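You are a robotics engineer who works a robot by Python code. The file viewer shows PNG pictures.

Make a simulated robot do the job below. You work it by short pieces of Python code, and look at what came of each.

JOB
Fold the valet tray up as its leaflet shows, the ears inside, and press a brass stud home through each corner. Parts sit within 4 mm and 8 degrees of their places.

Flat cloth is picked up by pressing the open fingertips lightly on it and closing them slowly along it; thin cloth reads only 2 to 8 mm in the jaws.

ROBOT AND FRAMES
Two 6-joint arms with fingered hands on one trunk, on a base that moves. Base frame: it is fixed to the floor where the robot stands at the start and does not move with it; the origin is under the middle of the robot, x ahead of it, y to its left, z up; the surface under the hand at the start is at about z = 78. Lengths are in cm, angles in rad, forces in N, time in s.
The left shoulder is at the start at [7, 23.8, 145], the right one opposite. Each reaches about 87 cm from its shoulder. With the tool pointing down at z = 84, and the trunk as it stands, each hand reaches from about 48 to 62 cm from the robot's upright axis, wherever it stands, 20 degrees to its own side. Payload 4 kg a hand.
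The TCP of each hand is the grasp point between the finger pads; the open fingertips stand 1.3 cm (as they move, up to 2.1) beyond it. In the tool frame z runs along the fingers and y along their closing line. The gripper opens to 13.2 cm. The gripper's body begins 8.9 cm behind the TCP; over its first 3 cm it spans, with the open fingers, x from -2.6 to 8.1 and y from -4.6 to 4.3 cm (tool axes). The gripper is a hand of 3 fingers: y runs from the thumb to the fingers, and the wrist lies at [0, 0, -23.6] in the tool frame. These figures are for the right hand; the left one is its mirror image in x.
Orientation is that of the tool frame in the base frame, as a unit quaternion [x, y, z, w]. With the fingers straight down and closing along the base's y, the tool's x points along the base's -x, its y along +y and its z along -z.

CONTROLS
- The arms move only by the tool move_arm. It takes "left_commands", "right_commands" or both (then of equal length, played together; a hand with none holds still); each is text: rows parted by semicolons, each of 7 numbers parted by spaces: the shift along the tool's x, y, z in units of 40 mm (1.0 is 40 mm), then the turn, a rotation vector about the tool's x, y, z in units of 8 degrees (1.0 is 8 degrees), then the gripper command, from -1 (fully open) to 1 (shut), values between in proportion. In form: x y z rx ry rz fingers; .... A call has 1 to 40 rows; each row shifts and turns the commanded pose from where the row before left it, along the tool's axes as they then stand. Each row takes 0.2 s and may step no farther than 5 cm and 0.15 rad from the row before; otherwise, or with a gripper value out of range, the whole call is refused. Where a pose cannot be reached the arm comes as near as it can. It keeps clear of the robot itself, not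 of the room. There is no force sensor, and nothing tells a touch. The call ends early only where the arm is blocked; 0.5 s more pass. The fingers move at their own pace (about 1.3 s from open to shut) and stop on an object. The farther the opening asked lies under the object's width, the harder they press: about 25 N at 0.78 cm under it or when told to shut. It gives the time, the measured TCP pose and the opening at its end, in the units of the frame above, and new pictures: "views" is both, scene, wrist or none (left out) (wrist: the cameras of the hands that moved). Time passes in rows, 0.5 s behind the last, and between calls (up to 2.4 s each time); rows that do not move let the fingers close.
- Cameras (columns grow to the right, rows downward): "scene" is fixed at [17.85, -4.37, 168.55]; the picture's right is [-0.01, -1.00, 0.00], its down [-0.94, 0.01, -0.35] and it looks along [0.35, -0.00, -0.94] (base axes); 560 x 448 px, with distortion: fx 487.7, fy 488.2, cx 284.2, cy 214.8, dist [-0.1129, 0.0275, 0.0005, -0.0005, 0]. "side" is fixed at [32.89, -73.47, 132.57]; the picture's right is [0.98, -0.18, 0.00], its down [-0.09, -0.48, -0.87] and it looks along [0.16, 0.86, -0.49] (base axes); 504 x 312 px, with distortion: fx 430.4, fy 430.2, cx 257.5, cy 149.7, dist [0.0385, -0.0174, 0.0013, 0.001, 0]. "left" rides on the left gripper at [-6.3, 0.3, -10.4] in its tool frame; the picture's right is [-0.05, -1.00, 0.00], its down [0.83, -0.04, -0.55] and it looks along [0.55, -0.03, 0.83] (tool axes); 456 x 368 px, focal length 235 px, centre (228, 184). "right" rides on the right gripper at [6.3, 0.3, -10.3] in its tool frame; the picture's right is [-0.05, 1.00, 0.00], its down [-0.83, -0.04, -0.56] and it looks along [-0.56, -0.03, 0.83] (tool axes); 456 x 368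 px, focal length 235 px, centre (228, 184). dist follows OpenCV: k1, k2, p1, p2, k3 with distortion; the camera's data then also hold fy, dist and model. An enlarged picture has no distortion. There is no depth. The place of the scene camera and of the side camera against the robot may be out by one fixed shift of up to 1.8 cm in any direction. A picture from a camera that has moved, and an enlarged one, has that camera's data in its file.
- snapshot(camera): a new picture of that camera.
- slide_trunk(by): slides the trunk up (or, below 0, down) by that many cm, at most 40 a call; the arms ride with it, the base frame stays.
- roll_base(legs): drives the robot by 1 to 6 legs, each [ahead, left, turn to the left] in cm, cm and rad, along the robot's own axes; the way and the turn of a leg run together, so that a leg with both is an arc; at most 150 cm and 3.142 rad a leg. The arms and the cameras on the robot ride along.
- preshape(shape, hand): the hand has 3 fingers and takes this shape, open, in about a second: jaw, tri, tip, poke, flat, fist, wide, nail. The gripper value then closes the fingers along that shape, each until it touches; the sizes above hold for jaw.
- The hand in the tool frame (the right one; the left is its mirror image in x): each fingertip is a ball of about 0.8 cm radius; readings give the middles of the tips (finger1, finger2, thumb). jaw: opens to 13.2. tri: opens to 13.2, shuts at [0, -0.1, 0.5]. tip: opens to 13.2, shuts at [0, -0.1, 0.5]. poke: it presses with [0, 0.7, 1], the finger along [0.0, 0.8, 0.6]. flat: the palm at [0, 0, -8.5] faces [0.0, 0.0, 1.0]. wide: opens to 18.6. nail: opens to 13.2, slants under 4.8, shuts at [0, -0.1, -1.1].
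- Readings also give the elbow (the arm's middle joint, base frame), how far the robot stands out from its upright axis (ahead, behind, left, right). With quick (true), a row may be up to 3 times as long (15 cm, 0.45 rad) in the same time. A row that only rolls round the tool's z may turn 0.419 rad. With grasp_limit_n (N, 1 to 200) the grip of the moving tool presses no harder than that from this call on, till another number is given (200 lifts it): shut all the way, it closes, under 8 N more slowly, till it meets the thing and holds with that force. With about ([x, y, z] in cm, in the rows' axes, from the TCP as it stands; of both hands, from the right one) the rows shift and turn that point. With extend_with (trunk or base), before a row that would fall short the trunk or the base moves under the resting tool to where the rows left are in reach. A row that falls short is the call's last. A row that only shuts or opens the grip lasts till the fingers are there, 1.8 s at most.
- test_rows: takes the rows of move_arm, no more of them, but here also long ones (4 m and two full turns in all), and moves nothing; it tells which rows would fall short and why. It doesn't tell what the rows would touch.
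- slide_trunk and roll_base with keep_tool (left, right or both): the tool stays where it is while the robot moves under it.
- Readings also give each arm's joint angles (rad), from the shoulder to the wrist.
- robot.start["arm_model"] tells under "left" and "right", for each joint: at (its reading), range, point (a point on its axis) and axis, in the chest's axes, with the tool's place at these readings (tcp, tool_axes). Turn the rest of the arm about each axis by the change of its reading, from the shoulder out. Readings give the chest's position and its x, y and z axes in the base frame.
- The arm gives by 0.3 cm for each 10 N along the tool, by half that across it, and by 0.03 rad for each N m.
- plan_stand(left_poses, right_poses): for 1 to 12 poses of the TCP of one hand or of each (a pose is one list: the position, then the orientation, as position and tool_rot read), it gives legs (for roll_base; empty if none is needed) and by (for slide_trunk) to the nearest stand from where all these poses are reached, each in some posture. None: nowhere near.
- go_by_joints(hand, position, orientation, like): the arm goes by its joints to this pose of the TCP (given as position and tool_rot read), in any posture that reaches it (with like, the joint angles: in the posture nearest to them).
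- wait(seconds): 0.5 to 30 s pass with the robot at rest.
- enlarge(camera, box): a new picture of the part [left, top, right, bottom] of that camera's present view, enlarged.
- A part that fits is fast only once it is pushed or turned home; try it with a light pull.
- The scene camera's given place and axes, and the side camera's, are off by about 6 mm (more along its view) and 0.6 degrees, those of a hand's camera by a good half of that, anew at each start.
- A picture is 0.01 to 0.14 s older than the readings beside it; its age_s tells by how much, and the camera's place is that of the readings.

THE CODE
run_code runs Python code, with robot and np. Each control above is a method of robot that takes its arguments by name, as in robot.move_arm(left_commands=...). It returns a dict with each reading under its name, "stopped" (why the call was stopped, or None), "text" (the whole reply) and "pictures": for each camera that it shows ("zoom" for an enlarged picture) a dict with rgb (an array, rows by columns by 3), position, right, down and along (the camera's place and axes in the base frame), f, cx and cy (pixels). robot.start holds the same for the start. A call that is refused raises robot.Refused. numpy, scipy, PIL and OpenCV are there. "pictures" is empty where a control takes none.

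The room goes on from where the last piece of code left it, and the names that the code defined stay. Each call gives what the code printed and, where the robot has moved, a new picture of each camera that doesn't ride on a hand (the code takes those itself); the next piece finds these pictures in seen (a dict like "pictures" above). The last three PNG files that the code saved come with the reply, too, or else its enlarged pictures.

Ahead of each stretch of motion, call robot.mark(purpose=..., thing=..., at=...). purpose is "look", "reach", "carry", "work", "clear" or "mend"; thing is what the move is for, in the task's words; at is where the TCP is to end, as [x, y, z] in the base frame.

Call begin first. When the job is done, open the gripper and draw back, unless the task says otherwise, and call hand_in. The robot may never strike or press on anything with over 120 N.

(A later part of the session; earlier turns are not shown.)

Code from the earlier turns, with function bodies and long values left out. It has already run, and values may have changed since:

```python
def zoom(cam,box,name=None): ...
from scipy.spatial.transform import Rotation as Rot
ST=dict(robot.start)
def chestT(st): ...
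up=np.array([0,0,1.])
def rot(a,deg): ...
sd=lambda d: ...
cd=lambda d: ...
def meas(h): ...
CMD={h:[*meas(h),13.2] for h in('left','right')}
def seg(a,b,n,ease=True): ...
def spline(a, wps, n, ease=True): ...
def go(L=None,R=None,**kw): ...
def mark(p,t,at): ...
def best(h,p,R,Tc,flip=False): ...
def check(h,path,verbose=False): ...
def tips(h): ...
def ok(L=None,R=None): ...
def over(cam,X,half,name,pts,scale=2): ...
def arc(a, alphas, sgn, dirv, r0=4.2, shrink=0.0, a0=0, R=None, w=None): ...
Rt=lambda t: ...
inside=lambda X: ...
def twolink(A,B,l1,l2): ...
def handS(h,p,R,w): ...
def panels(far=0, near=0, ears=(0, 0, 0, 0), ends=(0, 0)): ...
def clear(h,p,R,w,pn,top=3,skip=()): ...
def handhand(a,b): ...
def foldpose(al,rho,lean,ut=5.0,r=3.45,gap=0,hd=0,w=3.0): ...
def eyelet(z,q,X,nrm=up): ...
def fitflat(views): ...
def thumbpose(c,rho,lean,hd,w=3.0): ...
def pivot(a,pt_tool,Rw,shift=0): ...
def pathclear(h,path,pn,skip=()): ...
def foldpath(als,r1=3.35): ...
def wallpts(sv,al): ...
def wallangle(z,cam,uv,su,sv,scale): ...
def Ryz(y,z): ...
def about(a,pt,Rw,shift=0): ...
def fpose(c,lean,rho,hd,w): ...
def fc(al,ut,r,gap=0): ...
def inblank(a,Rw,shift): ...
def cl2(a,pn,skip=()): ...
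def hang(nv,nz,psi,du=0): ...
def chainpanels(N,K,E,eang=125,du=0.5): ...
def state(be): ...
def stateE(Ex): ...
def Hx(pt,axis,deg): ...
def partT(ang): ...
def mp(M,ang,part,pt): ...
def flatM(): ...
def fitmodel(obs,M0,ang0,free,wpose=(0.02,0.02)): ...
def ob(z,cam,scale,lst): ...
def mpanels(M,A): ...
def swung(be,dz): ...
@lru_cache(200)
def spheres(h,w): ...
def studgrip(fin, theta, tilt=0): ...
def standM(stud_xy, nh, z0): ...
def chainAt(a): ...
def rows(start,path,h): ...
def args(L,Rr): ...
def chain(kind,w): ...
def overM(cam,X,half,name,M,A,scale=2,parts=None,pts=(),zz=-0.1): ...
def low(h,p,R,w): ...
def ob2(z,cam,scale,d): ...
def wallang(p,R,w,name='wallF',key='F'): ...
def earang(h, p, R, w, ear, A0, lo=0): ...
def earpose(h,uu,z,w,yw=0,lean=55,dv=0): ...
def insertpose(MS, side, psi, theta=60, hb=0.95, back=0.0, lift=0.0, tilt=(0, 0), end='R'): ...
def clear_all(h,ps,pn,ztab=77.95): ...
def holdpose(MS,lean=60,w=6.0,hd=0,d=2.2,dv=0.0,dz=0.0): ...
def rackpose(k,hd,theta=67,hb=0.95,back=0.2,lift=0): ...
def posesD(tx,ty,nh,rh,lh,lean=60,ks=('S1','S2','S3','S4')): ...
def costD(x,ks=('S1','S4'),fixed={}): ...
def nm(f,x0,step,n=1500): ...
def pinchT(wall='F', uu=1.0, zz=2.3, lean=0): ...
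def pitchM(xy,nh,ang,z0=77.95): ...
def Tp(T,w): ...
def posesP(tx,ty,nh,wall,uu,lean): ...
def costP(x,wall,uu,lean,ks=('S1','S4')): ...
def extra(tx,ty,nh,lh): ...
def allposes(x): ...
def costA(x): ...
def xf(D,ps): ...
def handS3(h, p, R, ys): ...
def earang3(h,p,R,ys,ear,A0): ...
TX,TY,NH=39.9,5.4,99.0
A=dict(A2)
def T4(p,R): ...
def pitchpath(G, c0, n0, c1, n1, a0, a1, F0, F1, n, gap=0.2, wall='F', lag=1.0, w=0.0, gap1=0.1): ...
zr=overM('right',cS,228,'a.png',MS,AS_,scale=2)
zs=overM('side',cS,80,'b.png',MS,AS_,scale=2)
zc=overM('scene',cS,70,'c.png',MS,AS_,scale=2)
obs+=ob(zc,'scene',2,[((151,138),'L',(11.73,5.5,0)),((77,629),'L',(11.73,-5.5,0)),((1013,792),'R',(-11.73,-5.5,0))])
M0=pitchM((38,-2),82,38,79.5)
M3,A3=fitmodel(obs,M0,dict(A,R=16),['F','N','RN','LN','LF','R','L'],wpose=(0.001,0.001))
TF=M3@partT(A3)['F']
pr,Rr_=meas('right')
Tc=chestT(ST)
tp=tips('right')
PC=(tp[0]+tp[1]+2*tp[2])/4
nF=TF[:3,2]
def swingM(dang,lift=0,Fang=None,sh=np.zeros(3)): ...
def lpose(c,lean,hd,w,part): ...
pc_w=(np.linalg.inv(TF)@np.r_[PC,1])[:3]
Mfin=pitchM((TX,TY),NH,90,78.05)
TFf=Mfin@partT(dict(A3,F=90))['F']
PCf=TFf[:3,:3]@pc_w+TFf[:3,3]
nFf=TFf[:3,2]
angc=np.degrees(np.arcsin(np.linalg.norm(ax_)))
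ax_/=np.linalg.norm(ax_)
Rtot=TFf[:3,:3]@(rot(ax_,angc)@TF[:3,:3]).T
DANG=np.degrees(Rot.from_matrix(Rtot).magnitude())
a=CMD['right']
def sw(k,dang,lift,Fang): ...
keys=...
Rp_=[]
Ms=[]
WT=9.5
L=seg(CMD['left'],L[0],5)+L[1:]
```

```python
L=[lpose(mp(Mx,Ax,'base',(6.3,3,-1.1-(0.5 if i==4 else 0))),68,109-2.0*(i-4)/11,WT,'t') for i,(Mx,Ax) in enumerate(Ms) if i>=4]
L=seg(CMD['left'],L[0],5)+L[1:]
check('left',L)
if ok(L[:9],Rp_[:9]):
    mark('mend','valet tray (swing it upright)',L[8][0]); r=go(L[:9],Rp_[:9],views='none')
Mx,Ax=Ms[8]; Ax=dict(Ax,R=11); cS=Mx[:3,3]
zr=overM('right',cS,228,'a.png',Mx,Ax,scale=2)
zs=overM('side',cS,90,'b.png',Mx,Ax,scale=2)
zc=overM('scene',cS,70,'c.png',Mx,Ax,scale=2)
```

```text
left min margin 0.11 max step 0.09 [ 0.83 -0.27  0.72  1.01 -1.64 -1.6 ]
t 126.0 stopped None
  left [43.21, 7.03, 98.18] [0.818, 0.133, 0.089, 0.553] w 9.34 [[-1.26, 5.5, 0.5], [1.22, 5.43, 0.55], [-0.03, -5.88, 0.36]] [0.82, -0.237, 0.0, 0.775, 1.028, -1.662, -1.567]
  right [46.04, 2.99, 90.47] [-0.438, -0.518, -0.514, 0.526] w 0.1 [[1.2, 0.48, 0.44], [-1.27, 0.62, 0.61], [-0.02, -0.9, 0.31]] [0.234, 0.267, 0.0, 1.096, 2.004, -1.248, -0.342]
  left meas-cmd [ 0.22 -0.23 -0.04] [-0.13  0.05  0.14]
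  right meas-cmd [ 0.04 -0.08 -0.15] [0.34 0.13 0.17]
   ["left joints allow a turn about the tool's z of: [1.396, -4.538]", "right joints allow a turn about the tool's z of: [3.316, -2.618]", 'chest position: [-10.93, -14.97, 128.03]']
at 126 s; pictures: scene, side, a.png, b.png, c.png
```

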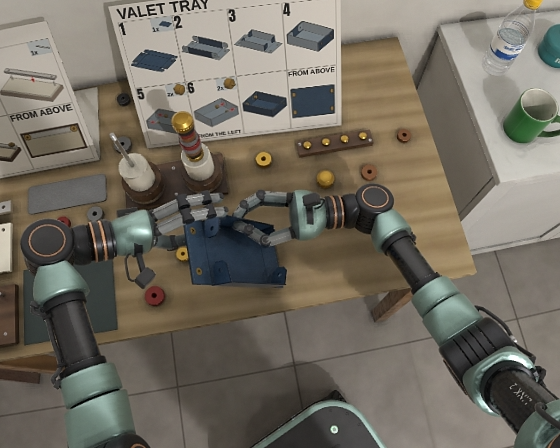

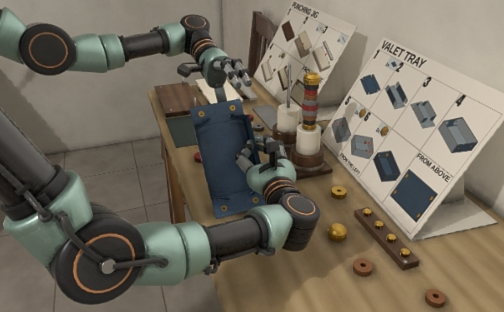

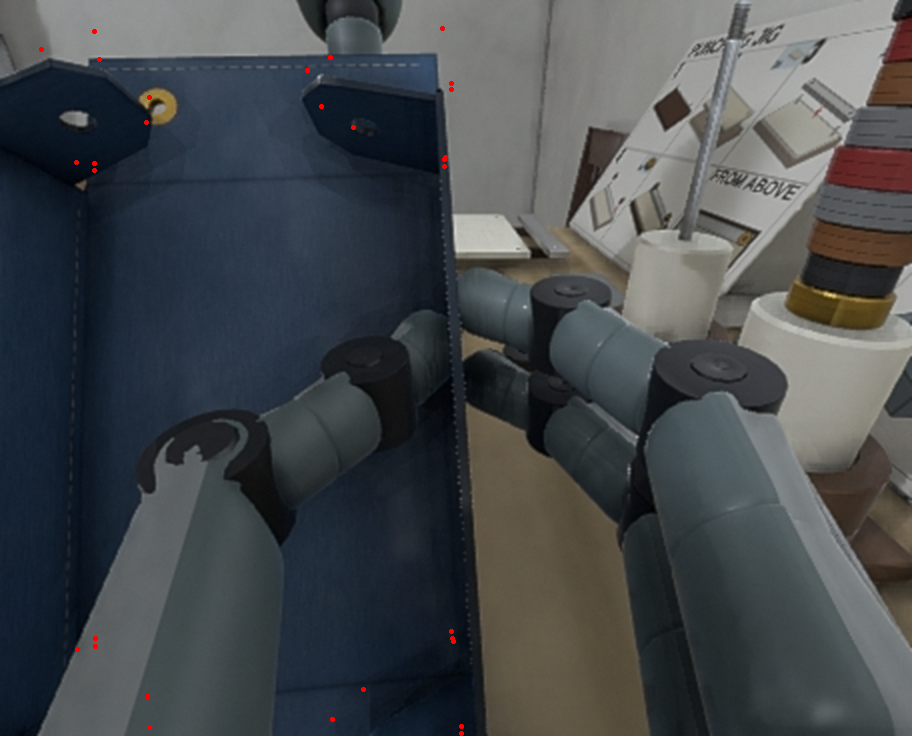

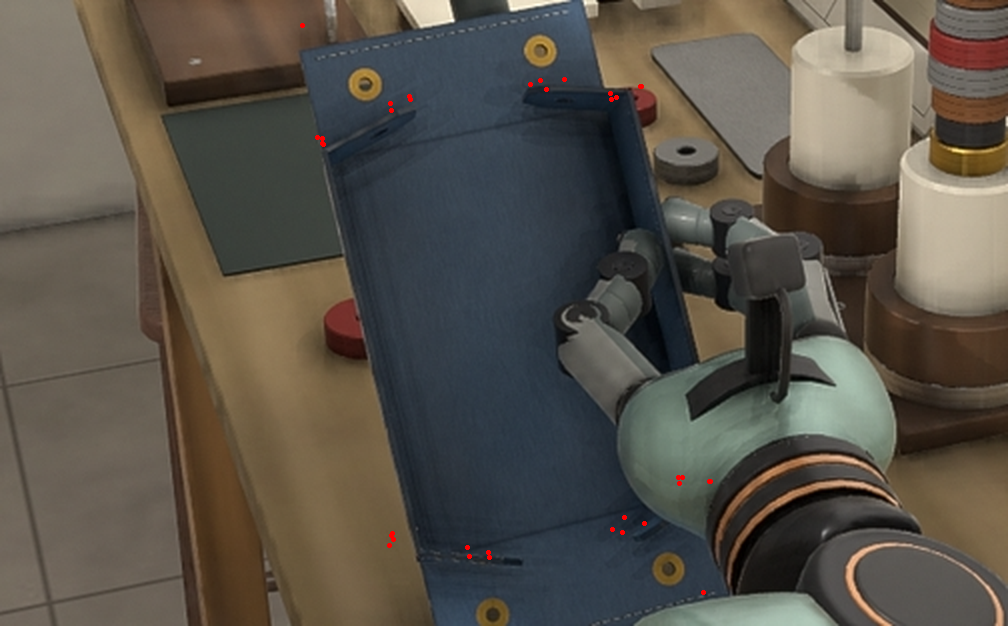

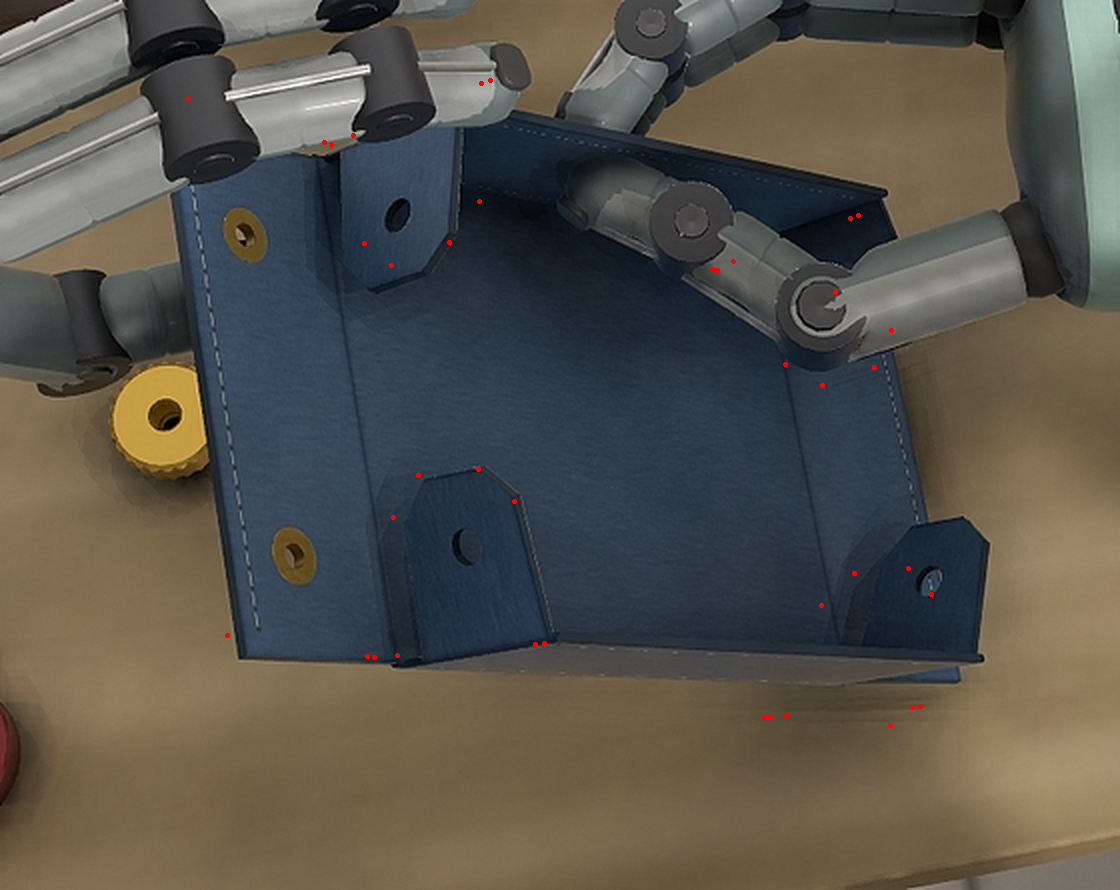

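```python
obs=ob2(zr,'right',2,dict(LN=(157,106),hLN=(77,120),hLF=(364,126),cLF=(439,91)))
obs+=ob(zr,'right',2,[((90,59),'L',(11.73,-5.5,0)),((437,54),'L',(11.73,5.5,0))])
obs+=ob2(zs,'side',2,dict(LN=(365,84),LF=(540,50),RN=(492,613),RF=(668,568),cLF=(631,90),cLN=(326,151),cRN=(418,558)))
obs+=ob2(zc,'scene',2,dict(LF=(245,235),LN=(294,556),hLF=(398,214),hLN=(466,547),hRN=(930,580),cRF=(885,192),cLN=(556,638),cRN=(982,658)))
obs+=ob(zc,'scene',2,[((243,657),'L',(11.73,-5.5,0)),((960,681),'R',(-11.73,-5.5,-0.1))])
def descr(Mx,Ax):
    print('pitch %.1f roll %.1f head %.1f'%(np.degrees(np.arctan2(Mx[2,1],Mx[2,2])),np.degrees(np.arcsin(Mx[2,0])),np.degrees(np.arctan2(Mx[1,0],Mx[0,0]))+90),'centre',Mx[:3,3])
    for k,part,pt in(('creaseN','base',(-7.5,-5.5,-0.1)),('creaseF','base',(-7.5,5.5,-0.1)),('tipN','R',(-11.73,-5.5,-0.2)),('tipF','R',(-11.73,5.5,-0.2))): print('  ',k,mp(Mx,Ax,part,pt),end='')
    print()
M3,A3=fitmodel(obs,Mx,Ax,['F','N','RN','LN','LF','R','L'],wpose=(0.001,0.001)); descr(M3,A3)
TF=M3@partT(A3)['F']; print('tips in wall F (v,u,z):',(np.linalg.inv(TF)@np.c_[tips('right'),np.ones(3)].T).T[:,:3],'nF',TF[:3,2],nFf)
print('left thumb in tray',np.linalg.inv(M3)@np.r_[tips('left')[2],1])
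```

```text
res [0.1  0.06 0.05 0.1  0.05 0.08 0.04 0.01 0.03 0.04 0.08 0.1  0.15 0.06 0.04 0.08 0.04 0.07 0.02 0.07 0.04 0.14 0.02] {'F': 93.2, 'N': 81.8, 'RN': 73.1, 'LN': 72.3, 'LF': 74.7, 'R': 6.8, 'L': 1.1}
pitch 53.9 roll 2.0 head 100.3 centre [40.39  3.85 87.63]
   creaseN [35.96 -1.36 81.32]   creaseF [46.78  0.6  81.7 ]   tipN [36.57 -4.1  78.15]   tipF [47.38 -2.14 78.53]
tips in wall F (v,u,z): [[ 9.12  2.24 -0.77]
 [ 7.39  0.47 -0.94]
 [ 8.37  1.26  0.6 ]] nF [-0.99 -0.13 -0.07] [-0.99 -0.16  0.  ]
left thumb in tray [ 3.21  6.55 -0.75  1.  ]
at 126 s; pictures: none, as the robot has not moved
```

```python
L2=[lpose(mp(Mx,Ax,'base',(6.3,3,-1.1+min(0.35,0.12*(i-8)))),68,109-2.0*(i-4)/11,WT,'t') for i,(Mx,Ax) in enumerate(Ms) if i>=9]
check('left',L2)
if ok(L2,Rp_[9:]):
    mark('work','valet tray (stand it on its end wall)',Rp_[-1][0]); r=go(L2,Rp_[9:],views='none')
Mx,Ax=Ms[-1]; Ax=dict(Ax,R=90,RF=90,RN=90); cS=Mx[:3,3]
zr=overM('right',cS,228,'a.png',Mx,Ax,scale=2)
zs=overM('side',cS+up*2,95,'b.png',Mx,Ax,scale=2)
zl=overM('left',cS,228,'c.png',Mx,Ax,scale=2)
```

```text
left min margin 0.09 max step 0.01 [ 0.83 -0.27  0.72  1.   -1.63 -1.6 ]
t 127.9 stopped None
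  left [43.38, 4.71, 97.52] [0.821, 0.123, 0.08, 0.551] w 9.47 [[-1.26, 5.5, 0.5], [1.22, 5.43, 0.55], [0.04, -5.47, 0.41]] [0.82, -0.276, 0.0, 0.744, 0.995, -1.644, -1.587]
  right [46.15, 2.92, 87.11] [-0.437, -0.517, -0.515, 0.526] w 0.09 [[1.21, 0.53, 0.39], [-1.27, 0.62, 0.61], [0.03, -0.74, 0.19]] [0.297, 0.243, 0.0, 0.895, 2.014, -1.309, -0.475]
  left meas-cmd [ 0.09 -0.03  0.09] [ 0.22  0.32 -0.12]
  right meas-cmd [ 0.15 -0.15  0.09] [0.52 0.08 0.12]
   ["left joints allow a turn about the tool's z of: [1.396, -4.538]", "right joints allow a turn about the tool's z of: [3.491, -2.443]", 'chest position: [-10.98, -15.0, 128.04]']
at 128 s; pictures: scene, side, a.png, b.png, c.png
```

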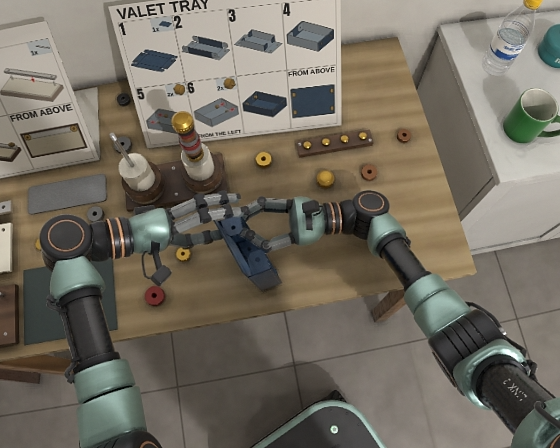

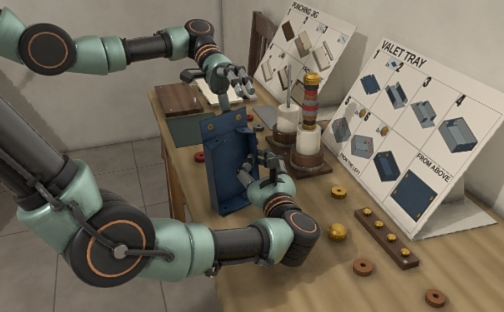

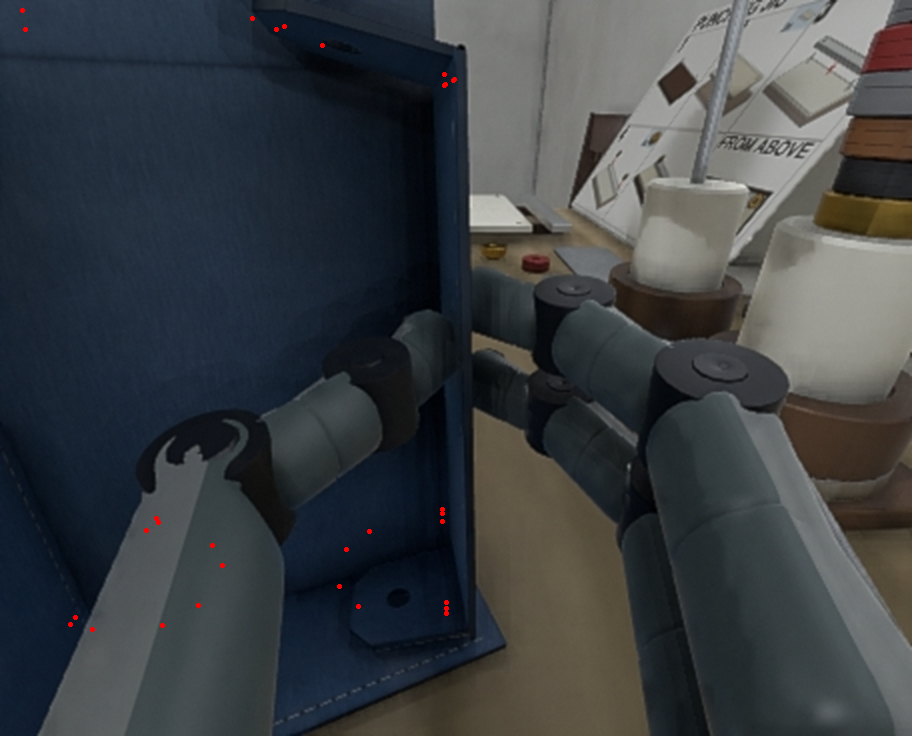

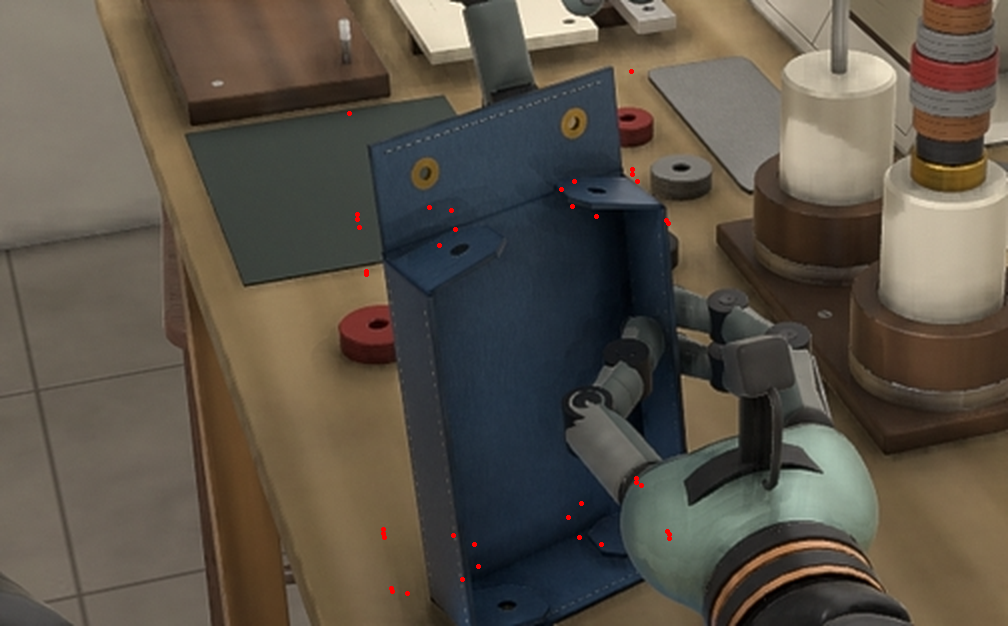

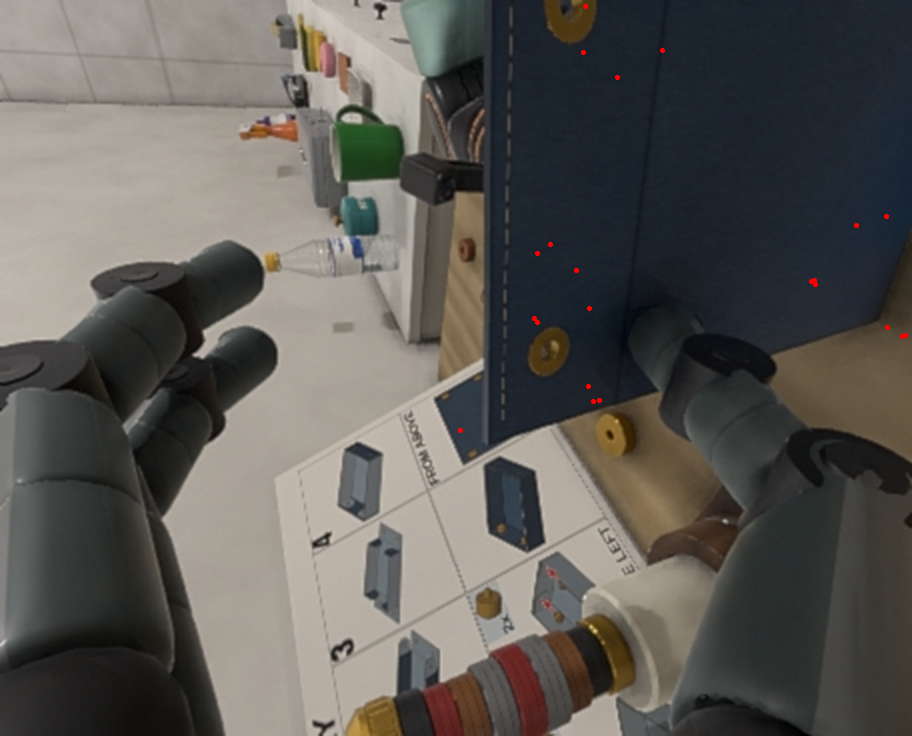

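```python
obs=ob2(zr,'right',2,dict(hRF=(398,597),cLF=(461,46),cRF=(471,636),hLF=(342,47)))
obs+=ob(zr,'right',2,[((505,645),'R',(-11.73,5.5,0))])
obs+=ob2(zs,'side',2,dict(LN=(425,173),LF=(573,122),hLN=(459,249),hLF=(597,190),hRN=(507,605),cLF=(664,206),cLN=(430,293)))
obs+=ob(zs,'side',2,[((372,145),'L',(11.73,-5.5,0)),((612,68),'L',(11.73,5.5,0))])
obs+=ob(zl,'left',2,[((549,351),'L',(10.03,3.4,-0.2)),((492,444),'L',(11.73,5.5,-0.2)),((880,319),'base',(-7.5,5.5,-0.2))])
M3,A3=fitmodel(obs,pitchM((41,3),118,82,78),dict(Ax,F=108,R=82),['F','N','RN','RF','LN','LF','R','L'],wpose=(0.001,0.001)); descr(M3,A3)
TF=M3@partT(A3)['F']; print('tips in wall F (v,u,z):',(np.linalg.inv(TF)@np.c_[tips('right'),np.ones(3)].T).T[:,:3],'nF',TF[:3,2],nFf)
print('left thumb in tray',np.linalg.inv(M3)@np.r_[tips('left')[2],1])
zs=overM('side',cS-up*1,95,'b.png',M3,A3,scale=2); zc=overM('scene',cS,60,'c.png',M3,A3,scale=2)
```

```text
res [0.07 0.14 0.05 0.05 0.16 0.03 0.06 0.01 0.06 0.02 0.07 0.05 0.08 0.02 0.08 0.1  0.15] {'F': 102.7, 'N': 79.8, 'RN': 92.4, 'RF': 93.7, 'LN': 72.3, 'LF': 76.5, 'R': 80.1, 'L': 3.2}
pitch 82.8 roll -0.4 head 119.7 centre [40.47  3.16 85.65]
   creaseN [36.06 -0.32 78.23]   creaseF [45.62  5.13 78.15]   tipN [38.15 -3.99 77.93]   tipF [47.71  1.47 77.85]
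tips in wall F (v,u,z): [[ 8.83  2.39 -0.65]
 [ 8.17  0.01 -0.96]
 [ 8.52  1.16  0.55]] nF [-0.96 -0.29 -0.02] [-0.99 -0.16  0.  ]
left thumb in tray [ 3.64  6.83 -0.71  1.  ]
at 128 s; pictures: b.png, c.png
```

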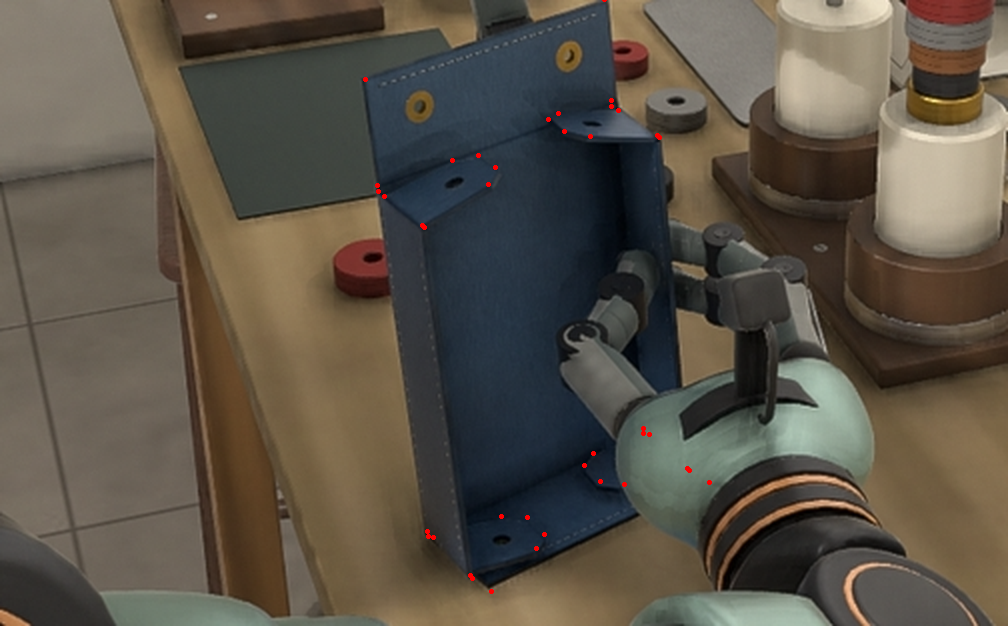

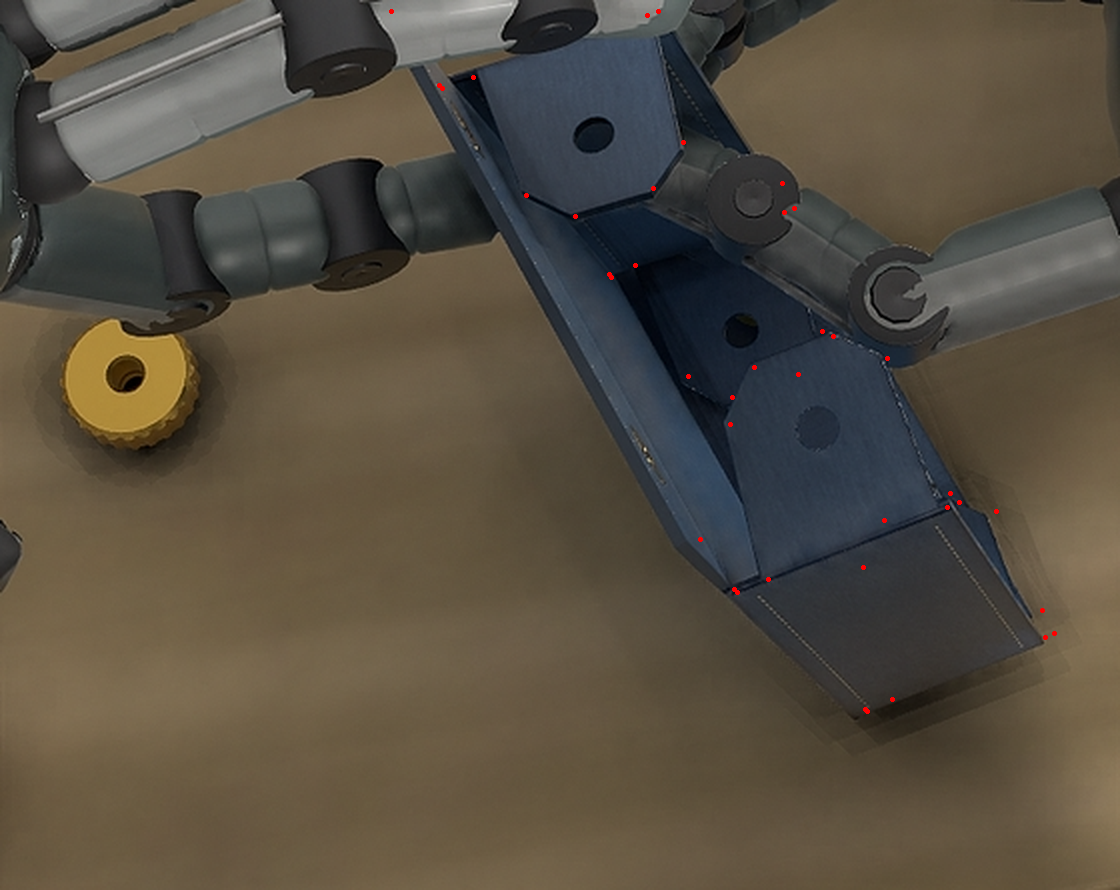

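```python
MS=standM((TX,TY),NH,78.0); Tc=chestT(ST)
for dv in(2,3):
  for lean in(55,60,65):
    for lh in(4,7,10):
        print(dv,lean,lh,['%5.2f'%best('left',*holdpose(MS,lean,6,lh,d=d_,dz=dz_,dv=dv)[:2],Tc)[1] for d_,dz_ in((-5,6),(-5,2),(-3,2),(-1,2),(1,1.6),(2.2,0))])
print(MS[:3,0])
```

```text
2 55 4 [' 0.19', ' 0.29', ' 0.29', ' 0.29', ' 0.15', ' 0.09']
2 55 7 [' 0.19', ' 0.28', ' 0.28', ' 0.22', ' 0.06', '-0.01']
2 55 10 [' 0.20', ' 0.28', ' 0.28', ' 0.15', '-0.02', '-0.09']
2 60 4 [' 0.22', ' 0.06', ' 0.24', ' 0.32', ' 0.27', ' 0.23']
2 60 7 [' 0.22', ' 0.31', ' 0.31', ' 0.32', ' 0.16', ' 0.10']
2 60 10 [' 0.23', ' 0.31', ' 0.32', ' 0.24', ' 0.08', ' 0.01']
2 65 4 [' 0.26', '-0.57', '-0.42', ' 0.06', ' 0.16', '-0.38']
2 65 7 [' 0.25', ' 0.17', ' 0.29', ' 0.35', ' 0.27', ' 0.23']
2 65 10 [' 0.26', ' 0.34', ' 0.34', ' 0.33', ' 0.17', ' 0.12']
3 55 4 [' 0.24', '-0.31', ' 0.21', ' 0.30', ' 0.23', ' 0.20']
3 55 7 [' 0.23', ' 0.33', ' 0.32', ' 0.29', ' 0.13', ' 0.07']
3 55 10 [' 0.23', ' 0.32', ' 0.32', ' 0.20', ' 0.04', '-0.03']
3 60 4 [' 0.23', '-0.57', '-0.43', '-0.31', ' 0.13', '-0.39']
3 60 7 [' 0.26', ' 0.16', ' 0.28', ' 0.36', ' 0.24', ' 0.19']
3 60 10 [' 0.26', ' 0.35', ' 0.35', ' 0.30', ' 0.14', ' 0.08']
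3 65 4 ['-0.39', '-0.85', '-0.70', '-0.57', '-0.51', '-0.66']
3 65 7 [' 0.29', '-0.49', '-0.35', ' 0.17', ' 0.22', '-0.31']
3 65 10 [' 0.29', ' 0.24', ' 0.34', ' 0.39', ' 0.24', ' 0.19']
[ 0.99  0.16 -0.  ]
at 128 s; pictures: none, as the robot has not moved
```

```python
l=CMD['left']; nS=-MS[:3,2]
l1=[l[0]+nS*3.0+up*0.8,l[1],WT]; l2=[l[0]+nS*8.5+up*0.3,l[1],WT]; WAIT=holdpose(MS,60,6,8.5,d=-5.5,dz=2.0,dv=3)
L=spline(l,[l1,l2,WAIT],11)
a=CMD['right']; b=[a[0]+up*2.5+np.array([-0.3,0.6,0]),a[1],0.0]; Rp_=[list(a)]*3+seg(a,b,6)
check('left',L); check('right',Rp_)
for i in range(11):
    Mx=M3.copy(); Mx[:3,3]+=Rp_[min(i,8)][0]-a[0]; Mx2=pitchM((TX,TY-0.5),100,83,78+(Rp_[min(i,8)][0]-a[0])[2])
    print(i,clear('left',*L[i],mpanels(Mx,A3),1),clear('left',*L[i],mpanels(Mx2,A3),1))
print(ok(L,Rp_))
```

```text
left min margin 0.15 max step 0.08 [ 0.95 -0.14  0.48  0.95 -1.63 -1.76]
right min margin 0.68 max step 0.03 [ 0.26  0.24  1.03  1.98 -1.25 -0.38]
0 [(0.42, 't0tip', 'base')] [(-0.98, 't0tip', 'base')]
1 [(1.28, 't0tip', 'base')] [(-0.1, 't0tip', 'base')]
2 [(2.38, 't0tip', 'base')] [(1.08, 't0tip', 'base')]
3 [(3.82, 't0tip', 'base')] [(2.7, 't0tip', 'base')]
4 [(4.53, 'f20tip', 'endL')] [(4.35, 'f10tip', 'endL')]
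5 [(4.54, 'f20tip', 'endL')] [(4.17, 'f10tip', 'endL')]
6 [(3.55, 'f2nail', 'endL')] [(3.03, 'f1nail', 'endL')]
7 [(3.07, 'f2nail', 'endL')] [(2.51, 'f1nail', 'endL')]
8 [(3.12, 'f2nail', 'endL')] [(2.6, 'f1nail', 'endL')]
9 [(3.23, 'f2nail', 'endL')] [(2.67, 'f1nail', 'endL')]
10 [(3.3, 'f2nail', 'endL')] [(2.63, 'f1nail', 'earLF')]
True
at 128 s; pictures: scene, side
```

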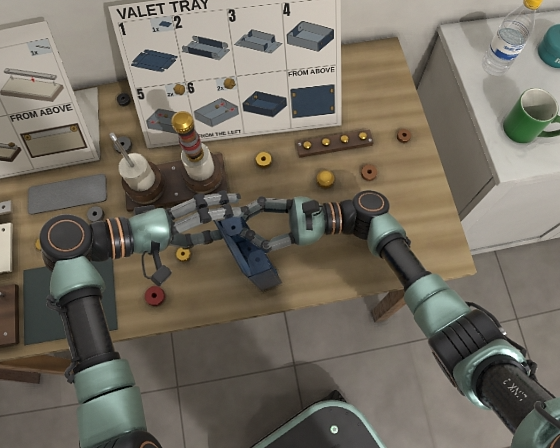

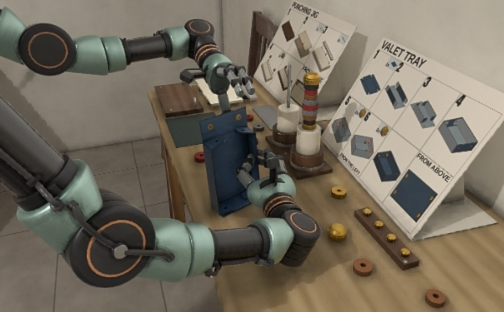

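```python
mark('mend','valet tray (let it swing square)',b[0]); r=go(L,Rp_,views='none')
Mx=pitchM((TX,TY-0.5),100,83,80.5); Ax=dict(A3,F=86,R=50,RF=72,RN=72); cS=Mx[:3,3]
zr=overM('right',cS,228,'a.png',Mx,Ax,scale=2)
zs=overM('side',cS,100,'b.png',Mx,Ax,scale=2)
zl=overM('left',cS,228,'c.png',Mx,Ax,scale=2)
```

```text
t 130.6 stopped None
  left [41.46, 13.47, 93.01] [0.856, 0.129, 0.076, 0.495] w 5.72 [[-1.2, 3.68, 0.49], [1.21, 3.65, 0.52], [0.04, -3.77, 0.36]] [0.92, -0.14, 0.0, 0.546, 0.949, -1.649, -1.738]
  right [45.68, 3.76, 89.3] [-0.438, -0.519, -0.513, 0.524] w 0.04 [[1.16, 0.63, 0.58], [-1.27, 0.62, 0.61], [0.03, -0.74, 0.19]] [0.251, 0.243, 0.0, 1.045, 1.986, -1.255, -0.377]
  left meas-cmd [ 0.16 -0.07  0.08] [-0.05 -0.16 -0.28]
  right meas-cmd [-0.02  0.09 -0.22] [ 0.12 -0.    0.17]
   ["left joints allow a turn about the tool's z of: [1.222, -4.712]", "right joints allow a turn about the tool's z of: [3.316, -2.618]", 'chest position: [-10.93, -14.94, 128.04]']
at 131 s; pictures: scene, side, a.png, b.png, c.png
```

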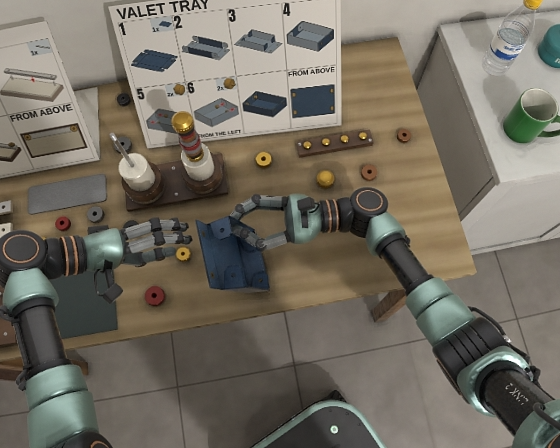

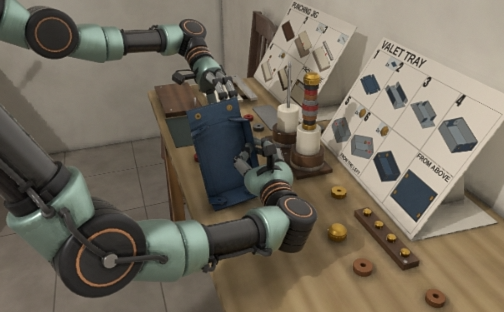

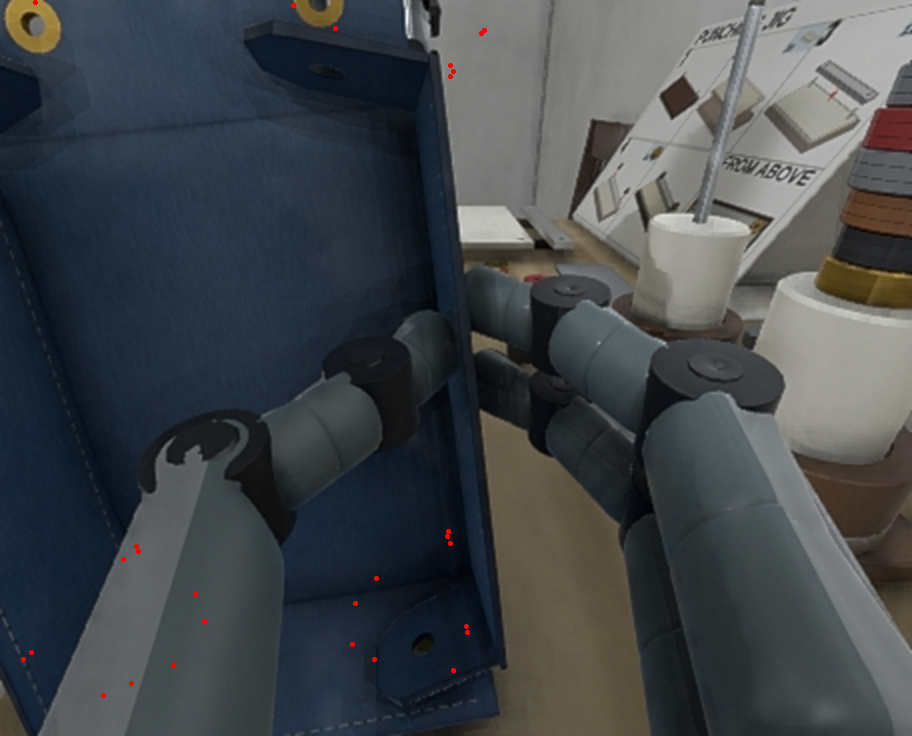

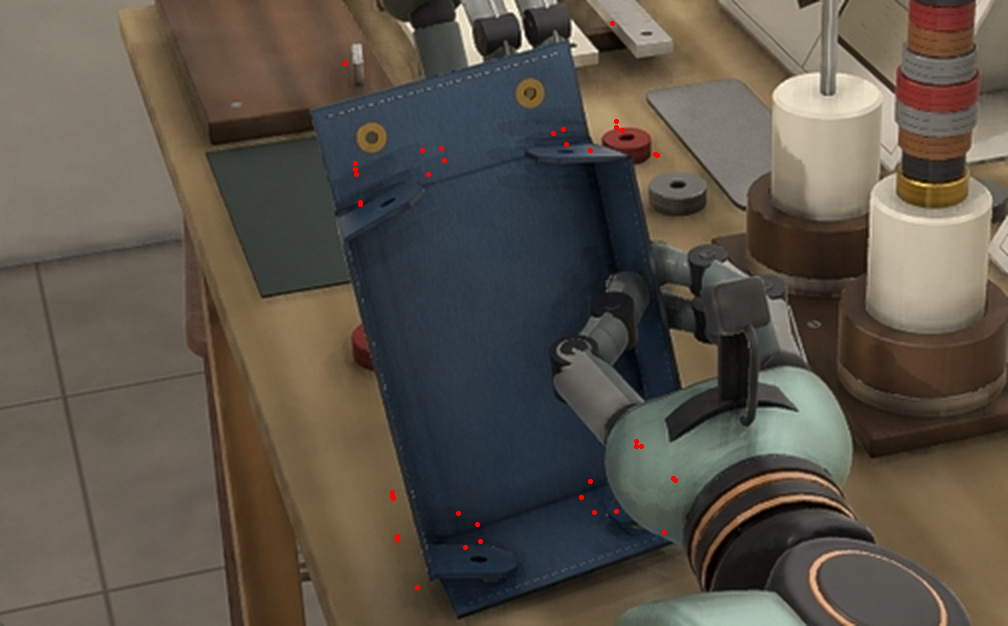

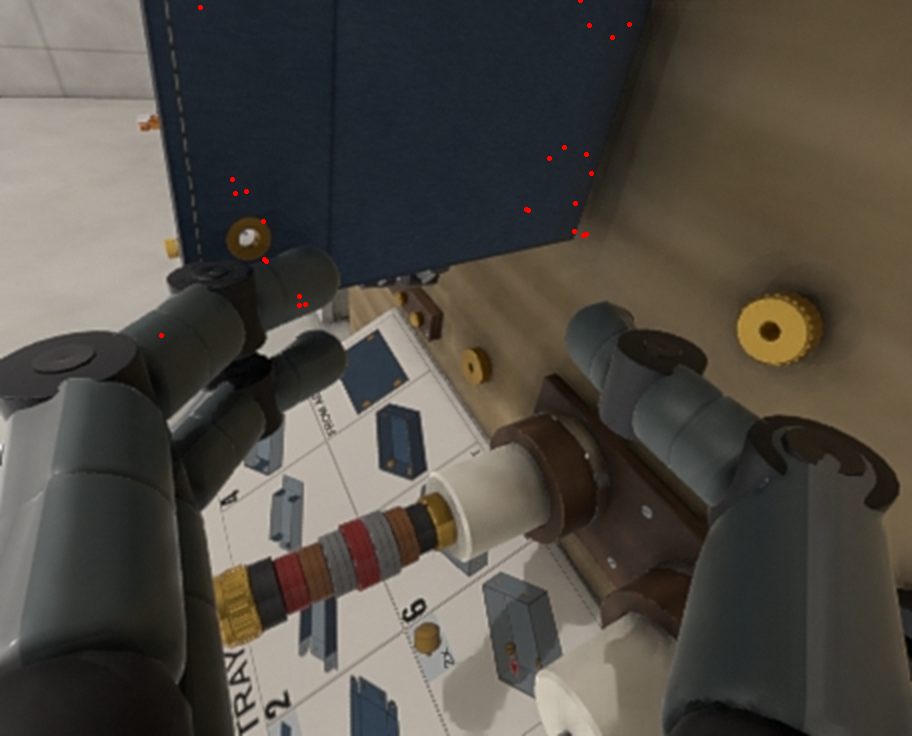

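```python
obs=ob2(zr,'right',2,dict(LN=(33,24),hRF=(424,644),hLF=(326,71),cLF=(435,55),cRF=(502,667)))
obs+=ob(zr,'right',2,[((496,713),'R',(-11.73,5.5,0))])
obs+=ob2(zs,'side',2,dict(LN=(371,136),LF=(529,93),hLN=(388,202),hLF=(567,151),hRN=(479,559),cLF=(630,156),cLN=(346,238),cRN=(431,578)))
obs+=ob(zs,'side',2,[((313,109),'L',(11.73,-5.5,0)),((568,42),'L',(11.73,5.5,0)),((459,615),'R',(-11.73,-5.5,-0.1))])
obs+=ob(zl,'left',2,[((248,238),'L',(10.03,3.4,-0.2)),((574,238),'base',(-7.5,5.5,-0.2))])
M3,A3=fitmodel(obs,Mx,Ax,['F','N','RN','RF','LN','LF','R','L'],wpose=(0.001,0.001)); descr(M3,A3)
TF=M3@partT(A3)['F']; print('tips in wall F (v,u,z):',(np.linalg.inv(TF)@np.c_[tips('right'),np.ones(3)].T).T[:,:3],'nF',TF[:3,2],nFf)
print('left tips in tray',(np.linalg.inv(M3)@np.c_[tips('left'),np.ones(3)].T).T[:,:3])
```

```text
res [0.03 0.06 0.08 0.05 0.05 0.03 0.05 0.05 0.02 0.09 0.01 0.04 0.07 0.08 0.05 0.09 0.02 0.08 0.04] {'F': 86.0, 'N': 80.8, 'RN': 77.8, 'RF': 78.5, 'LN': 73.6, 'LF': 77.8, 'R': 64.1, 'L': 3.5}
pitch 74.5 roll 5.8 head 103.1 centre [39.77  5.21 86.86]
   creaseN [35.59  2.28 79.08]   creaseF [46.25  4.76 80.2 ]   tipN [36.62 -1.73 78.22]   tipF [47.28  0.74 79.34]
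tips in wall F (v,u,z): [[ 8.73  2.32 -0.75]
 [ 7.89  0.04 -0.76]
 [ 8.45  1.21  0.67]] nF [-0.95 -0.29 -0.08] [-0.99 -0.16  0.  ]
left tips in tray [[ 3.38  9.9  -2.77]
 [ 5.77  9.68 -3.  ]
 [ 3.7   4.73 -8.26]]
at 131 s; pictures: none, as the robot has not moved
```

```python
tp=tips('right'); PC=(tp[0]+tp[1]+2*tp[2])/4; pc_w=(np.linalg.inv(TF)@np.r_[PC,1])[:3]; print(pc_w,PC)
a=CMD['right']; cxy=np.array([40.2,4.9]); NH=100.0
def pinchat(ang,z0,Fa=86): 
    T=pitchM(cxy,NH,ang,z0)@partT(dict(A3,F=Fa))['F']; return T[:3,:3]@pc_w+T[:3,3]
def hp(Pn,k): return about(a,PC,rot(up,-3*k)@rot(a[1][:,2],2.5*k),Pn-PC)
print('roll check',(rot(a[1][:,2],2.5)@TF[:3,2]))
keys=[(pinchat(75,80.0),0.4),(pinchat(75,79.6),0.8),(pinchat(75,79.0),1),(pinchat(75,78.4),1),(pinchat(75.5,77.95),1),(pinchat(78,77.8),1),(pinchat(81.5,77.75),1),(pinchat(85,77.75),1),(pinchat(88,77.75),1),(pinchat(90,77.75),1)]
Rp_=[hp(*k) for k in keys]; print([x[0] for x in Rp_]); check('right',Rp_); print(clear('right',*Rp_[-1],[],1))
if ok(None,Rp_):
    mark('work','valet tray (stand it on its end wall)',Rp_[-1][0]); r=go(None,Rp_,views='none')
Mx=pitchM(cxy,NH,90,78.0); Ax=dict(A3,F=86,R=90,RF=90,RN=90); cS=Mx[:3,3]
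zr=overM('right',cS,228,'a.png',Mx,Ax,scale=2)
zs=overM('side',cS+up,100,'b.png',Mx,Ax,scale=2)
zc=overM('scene',cS,60,'c.png',Mx,Ax,scale=2); zl=zoom('left',[0,0,456,368])
```

```text
[ 8.38  1.19 -0.04] [45.59  4.15 89.31]
roll check [-0.96 -0.29 -0.04]
[array([45.96,  4.89, 89.45]), array([45.95,  4.88, 89.05]), array([45.95,  4.88, 88.45]), array([45.95,  4.88, 87.85]), array([45.96,  4.8 , 87.39]), array([46.03,  4.41, 87.21]), array([46.13,  3.87, 87.08]), array([46.22,  3.33, 86.97]), array([46.3 ,  2.87, 86.84]), array([46.36,  2.57, 86.75])]
right min margin 0.73 max step 0.03 [ 0.27  0.24  0.93  2.03 -1.25 -0.44]
[(1.03, 'box', 'table')]
t 133.0 stopped None
  left [41.23, 13.52, 93.2] [0.856, 0.129, 0.076, 0.495] w 5.93 [[-1.25, 3.76, 0.51], [1.18, 3.8, 0.51], [0.04, -3.98, 0.32]] [0.918, -0.14, 0.0, 0.548, 0.949, -1.649, -1.737]
  right [46.29, 2.53, 86.97] [-0.462, -0.495, -0.518, 0.523] w 0.0 [[1.16, 0.63, 0.58], [-1.27, 0.62, 0.61], [0.03, -0.74, 0.19]] [0.253, 0.244, 0.0, 0.951, 2.042, -1.246, -0.433]
  left meas-cmd [-0.07 -0.02  0.27] [-0.05 -0.16 -0.28]
  right meas-cmd [-0.07 -0.04  0.22] [ 0.5   0.04 -0.03]
   ["right joints allow a turn about the tool's z of: [3.316, -2.443]", 'chest position: [-11.03, -14.91, 128.01]']
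at 133 s; pictures: scene, side, a.png, b.png, c.png
```

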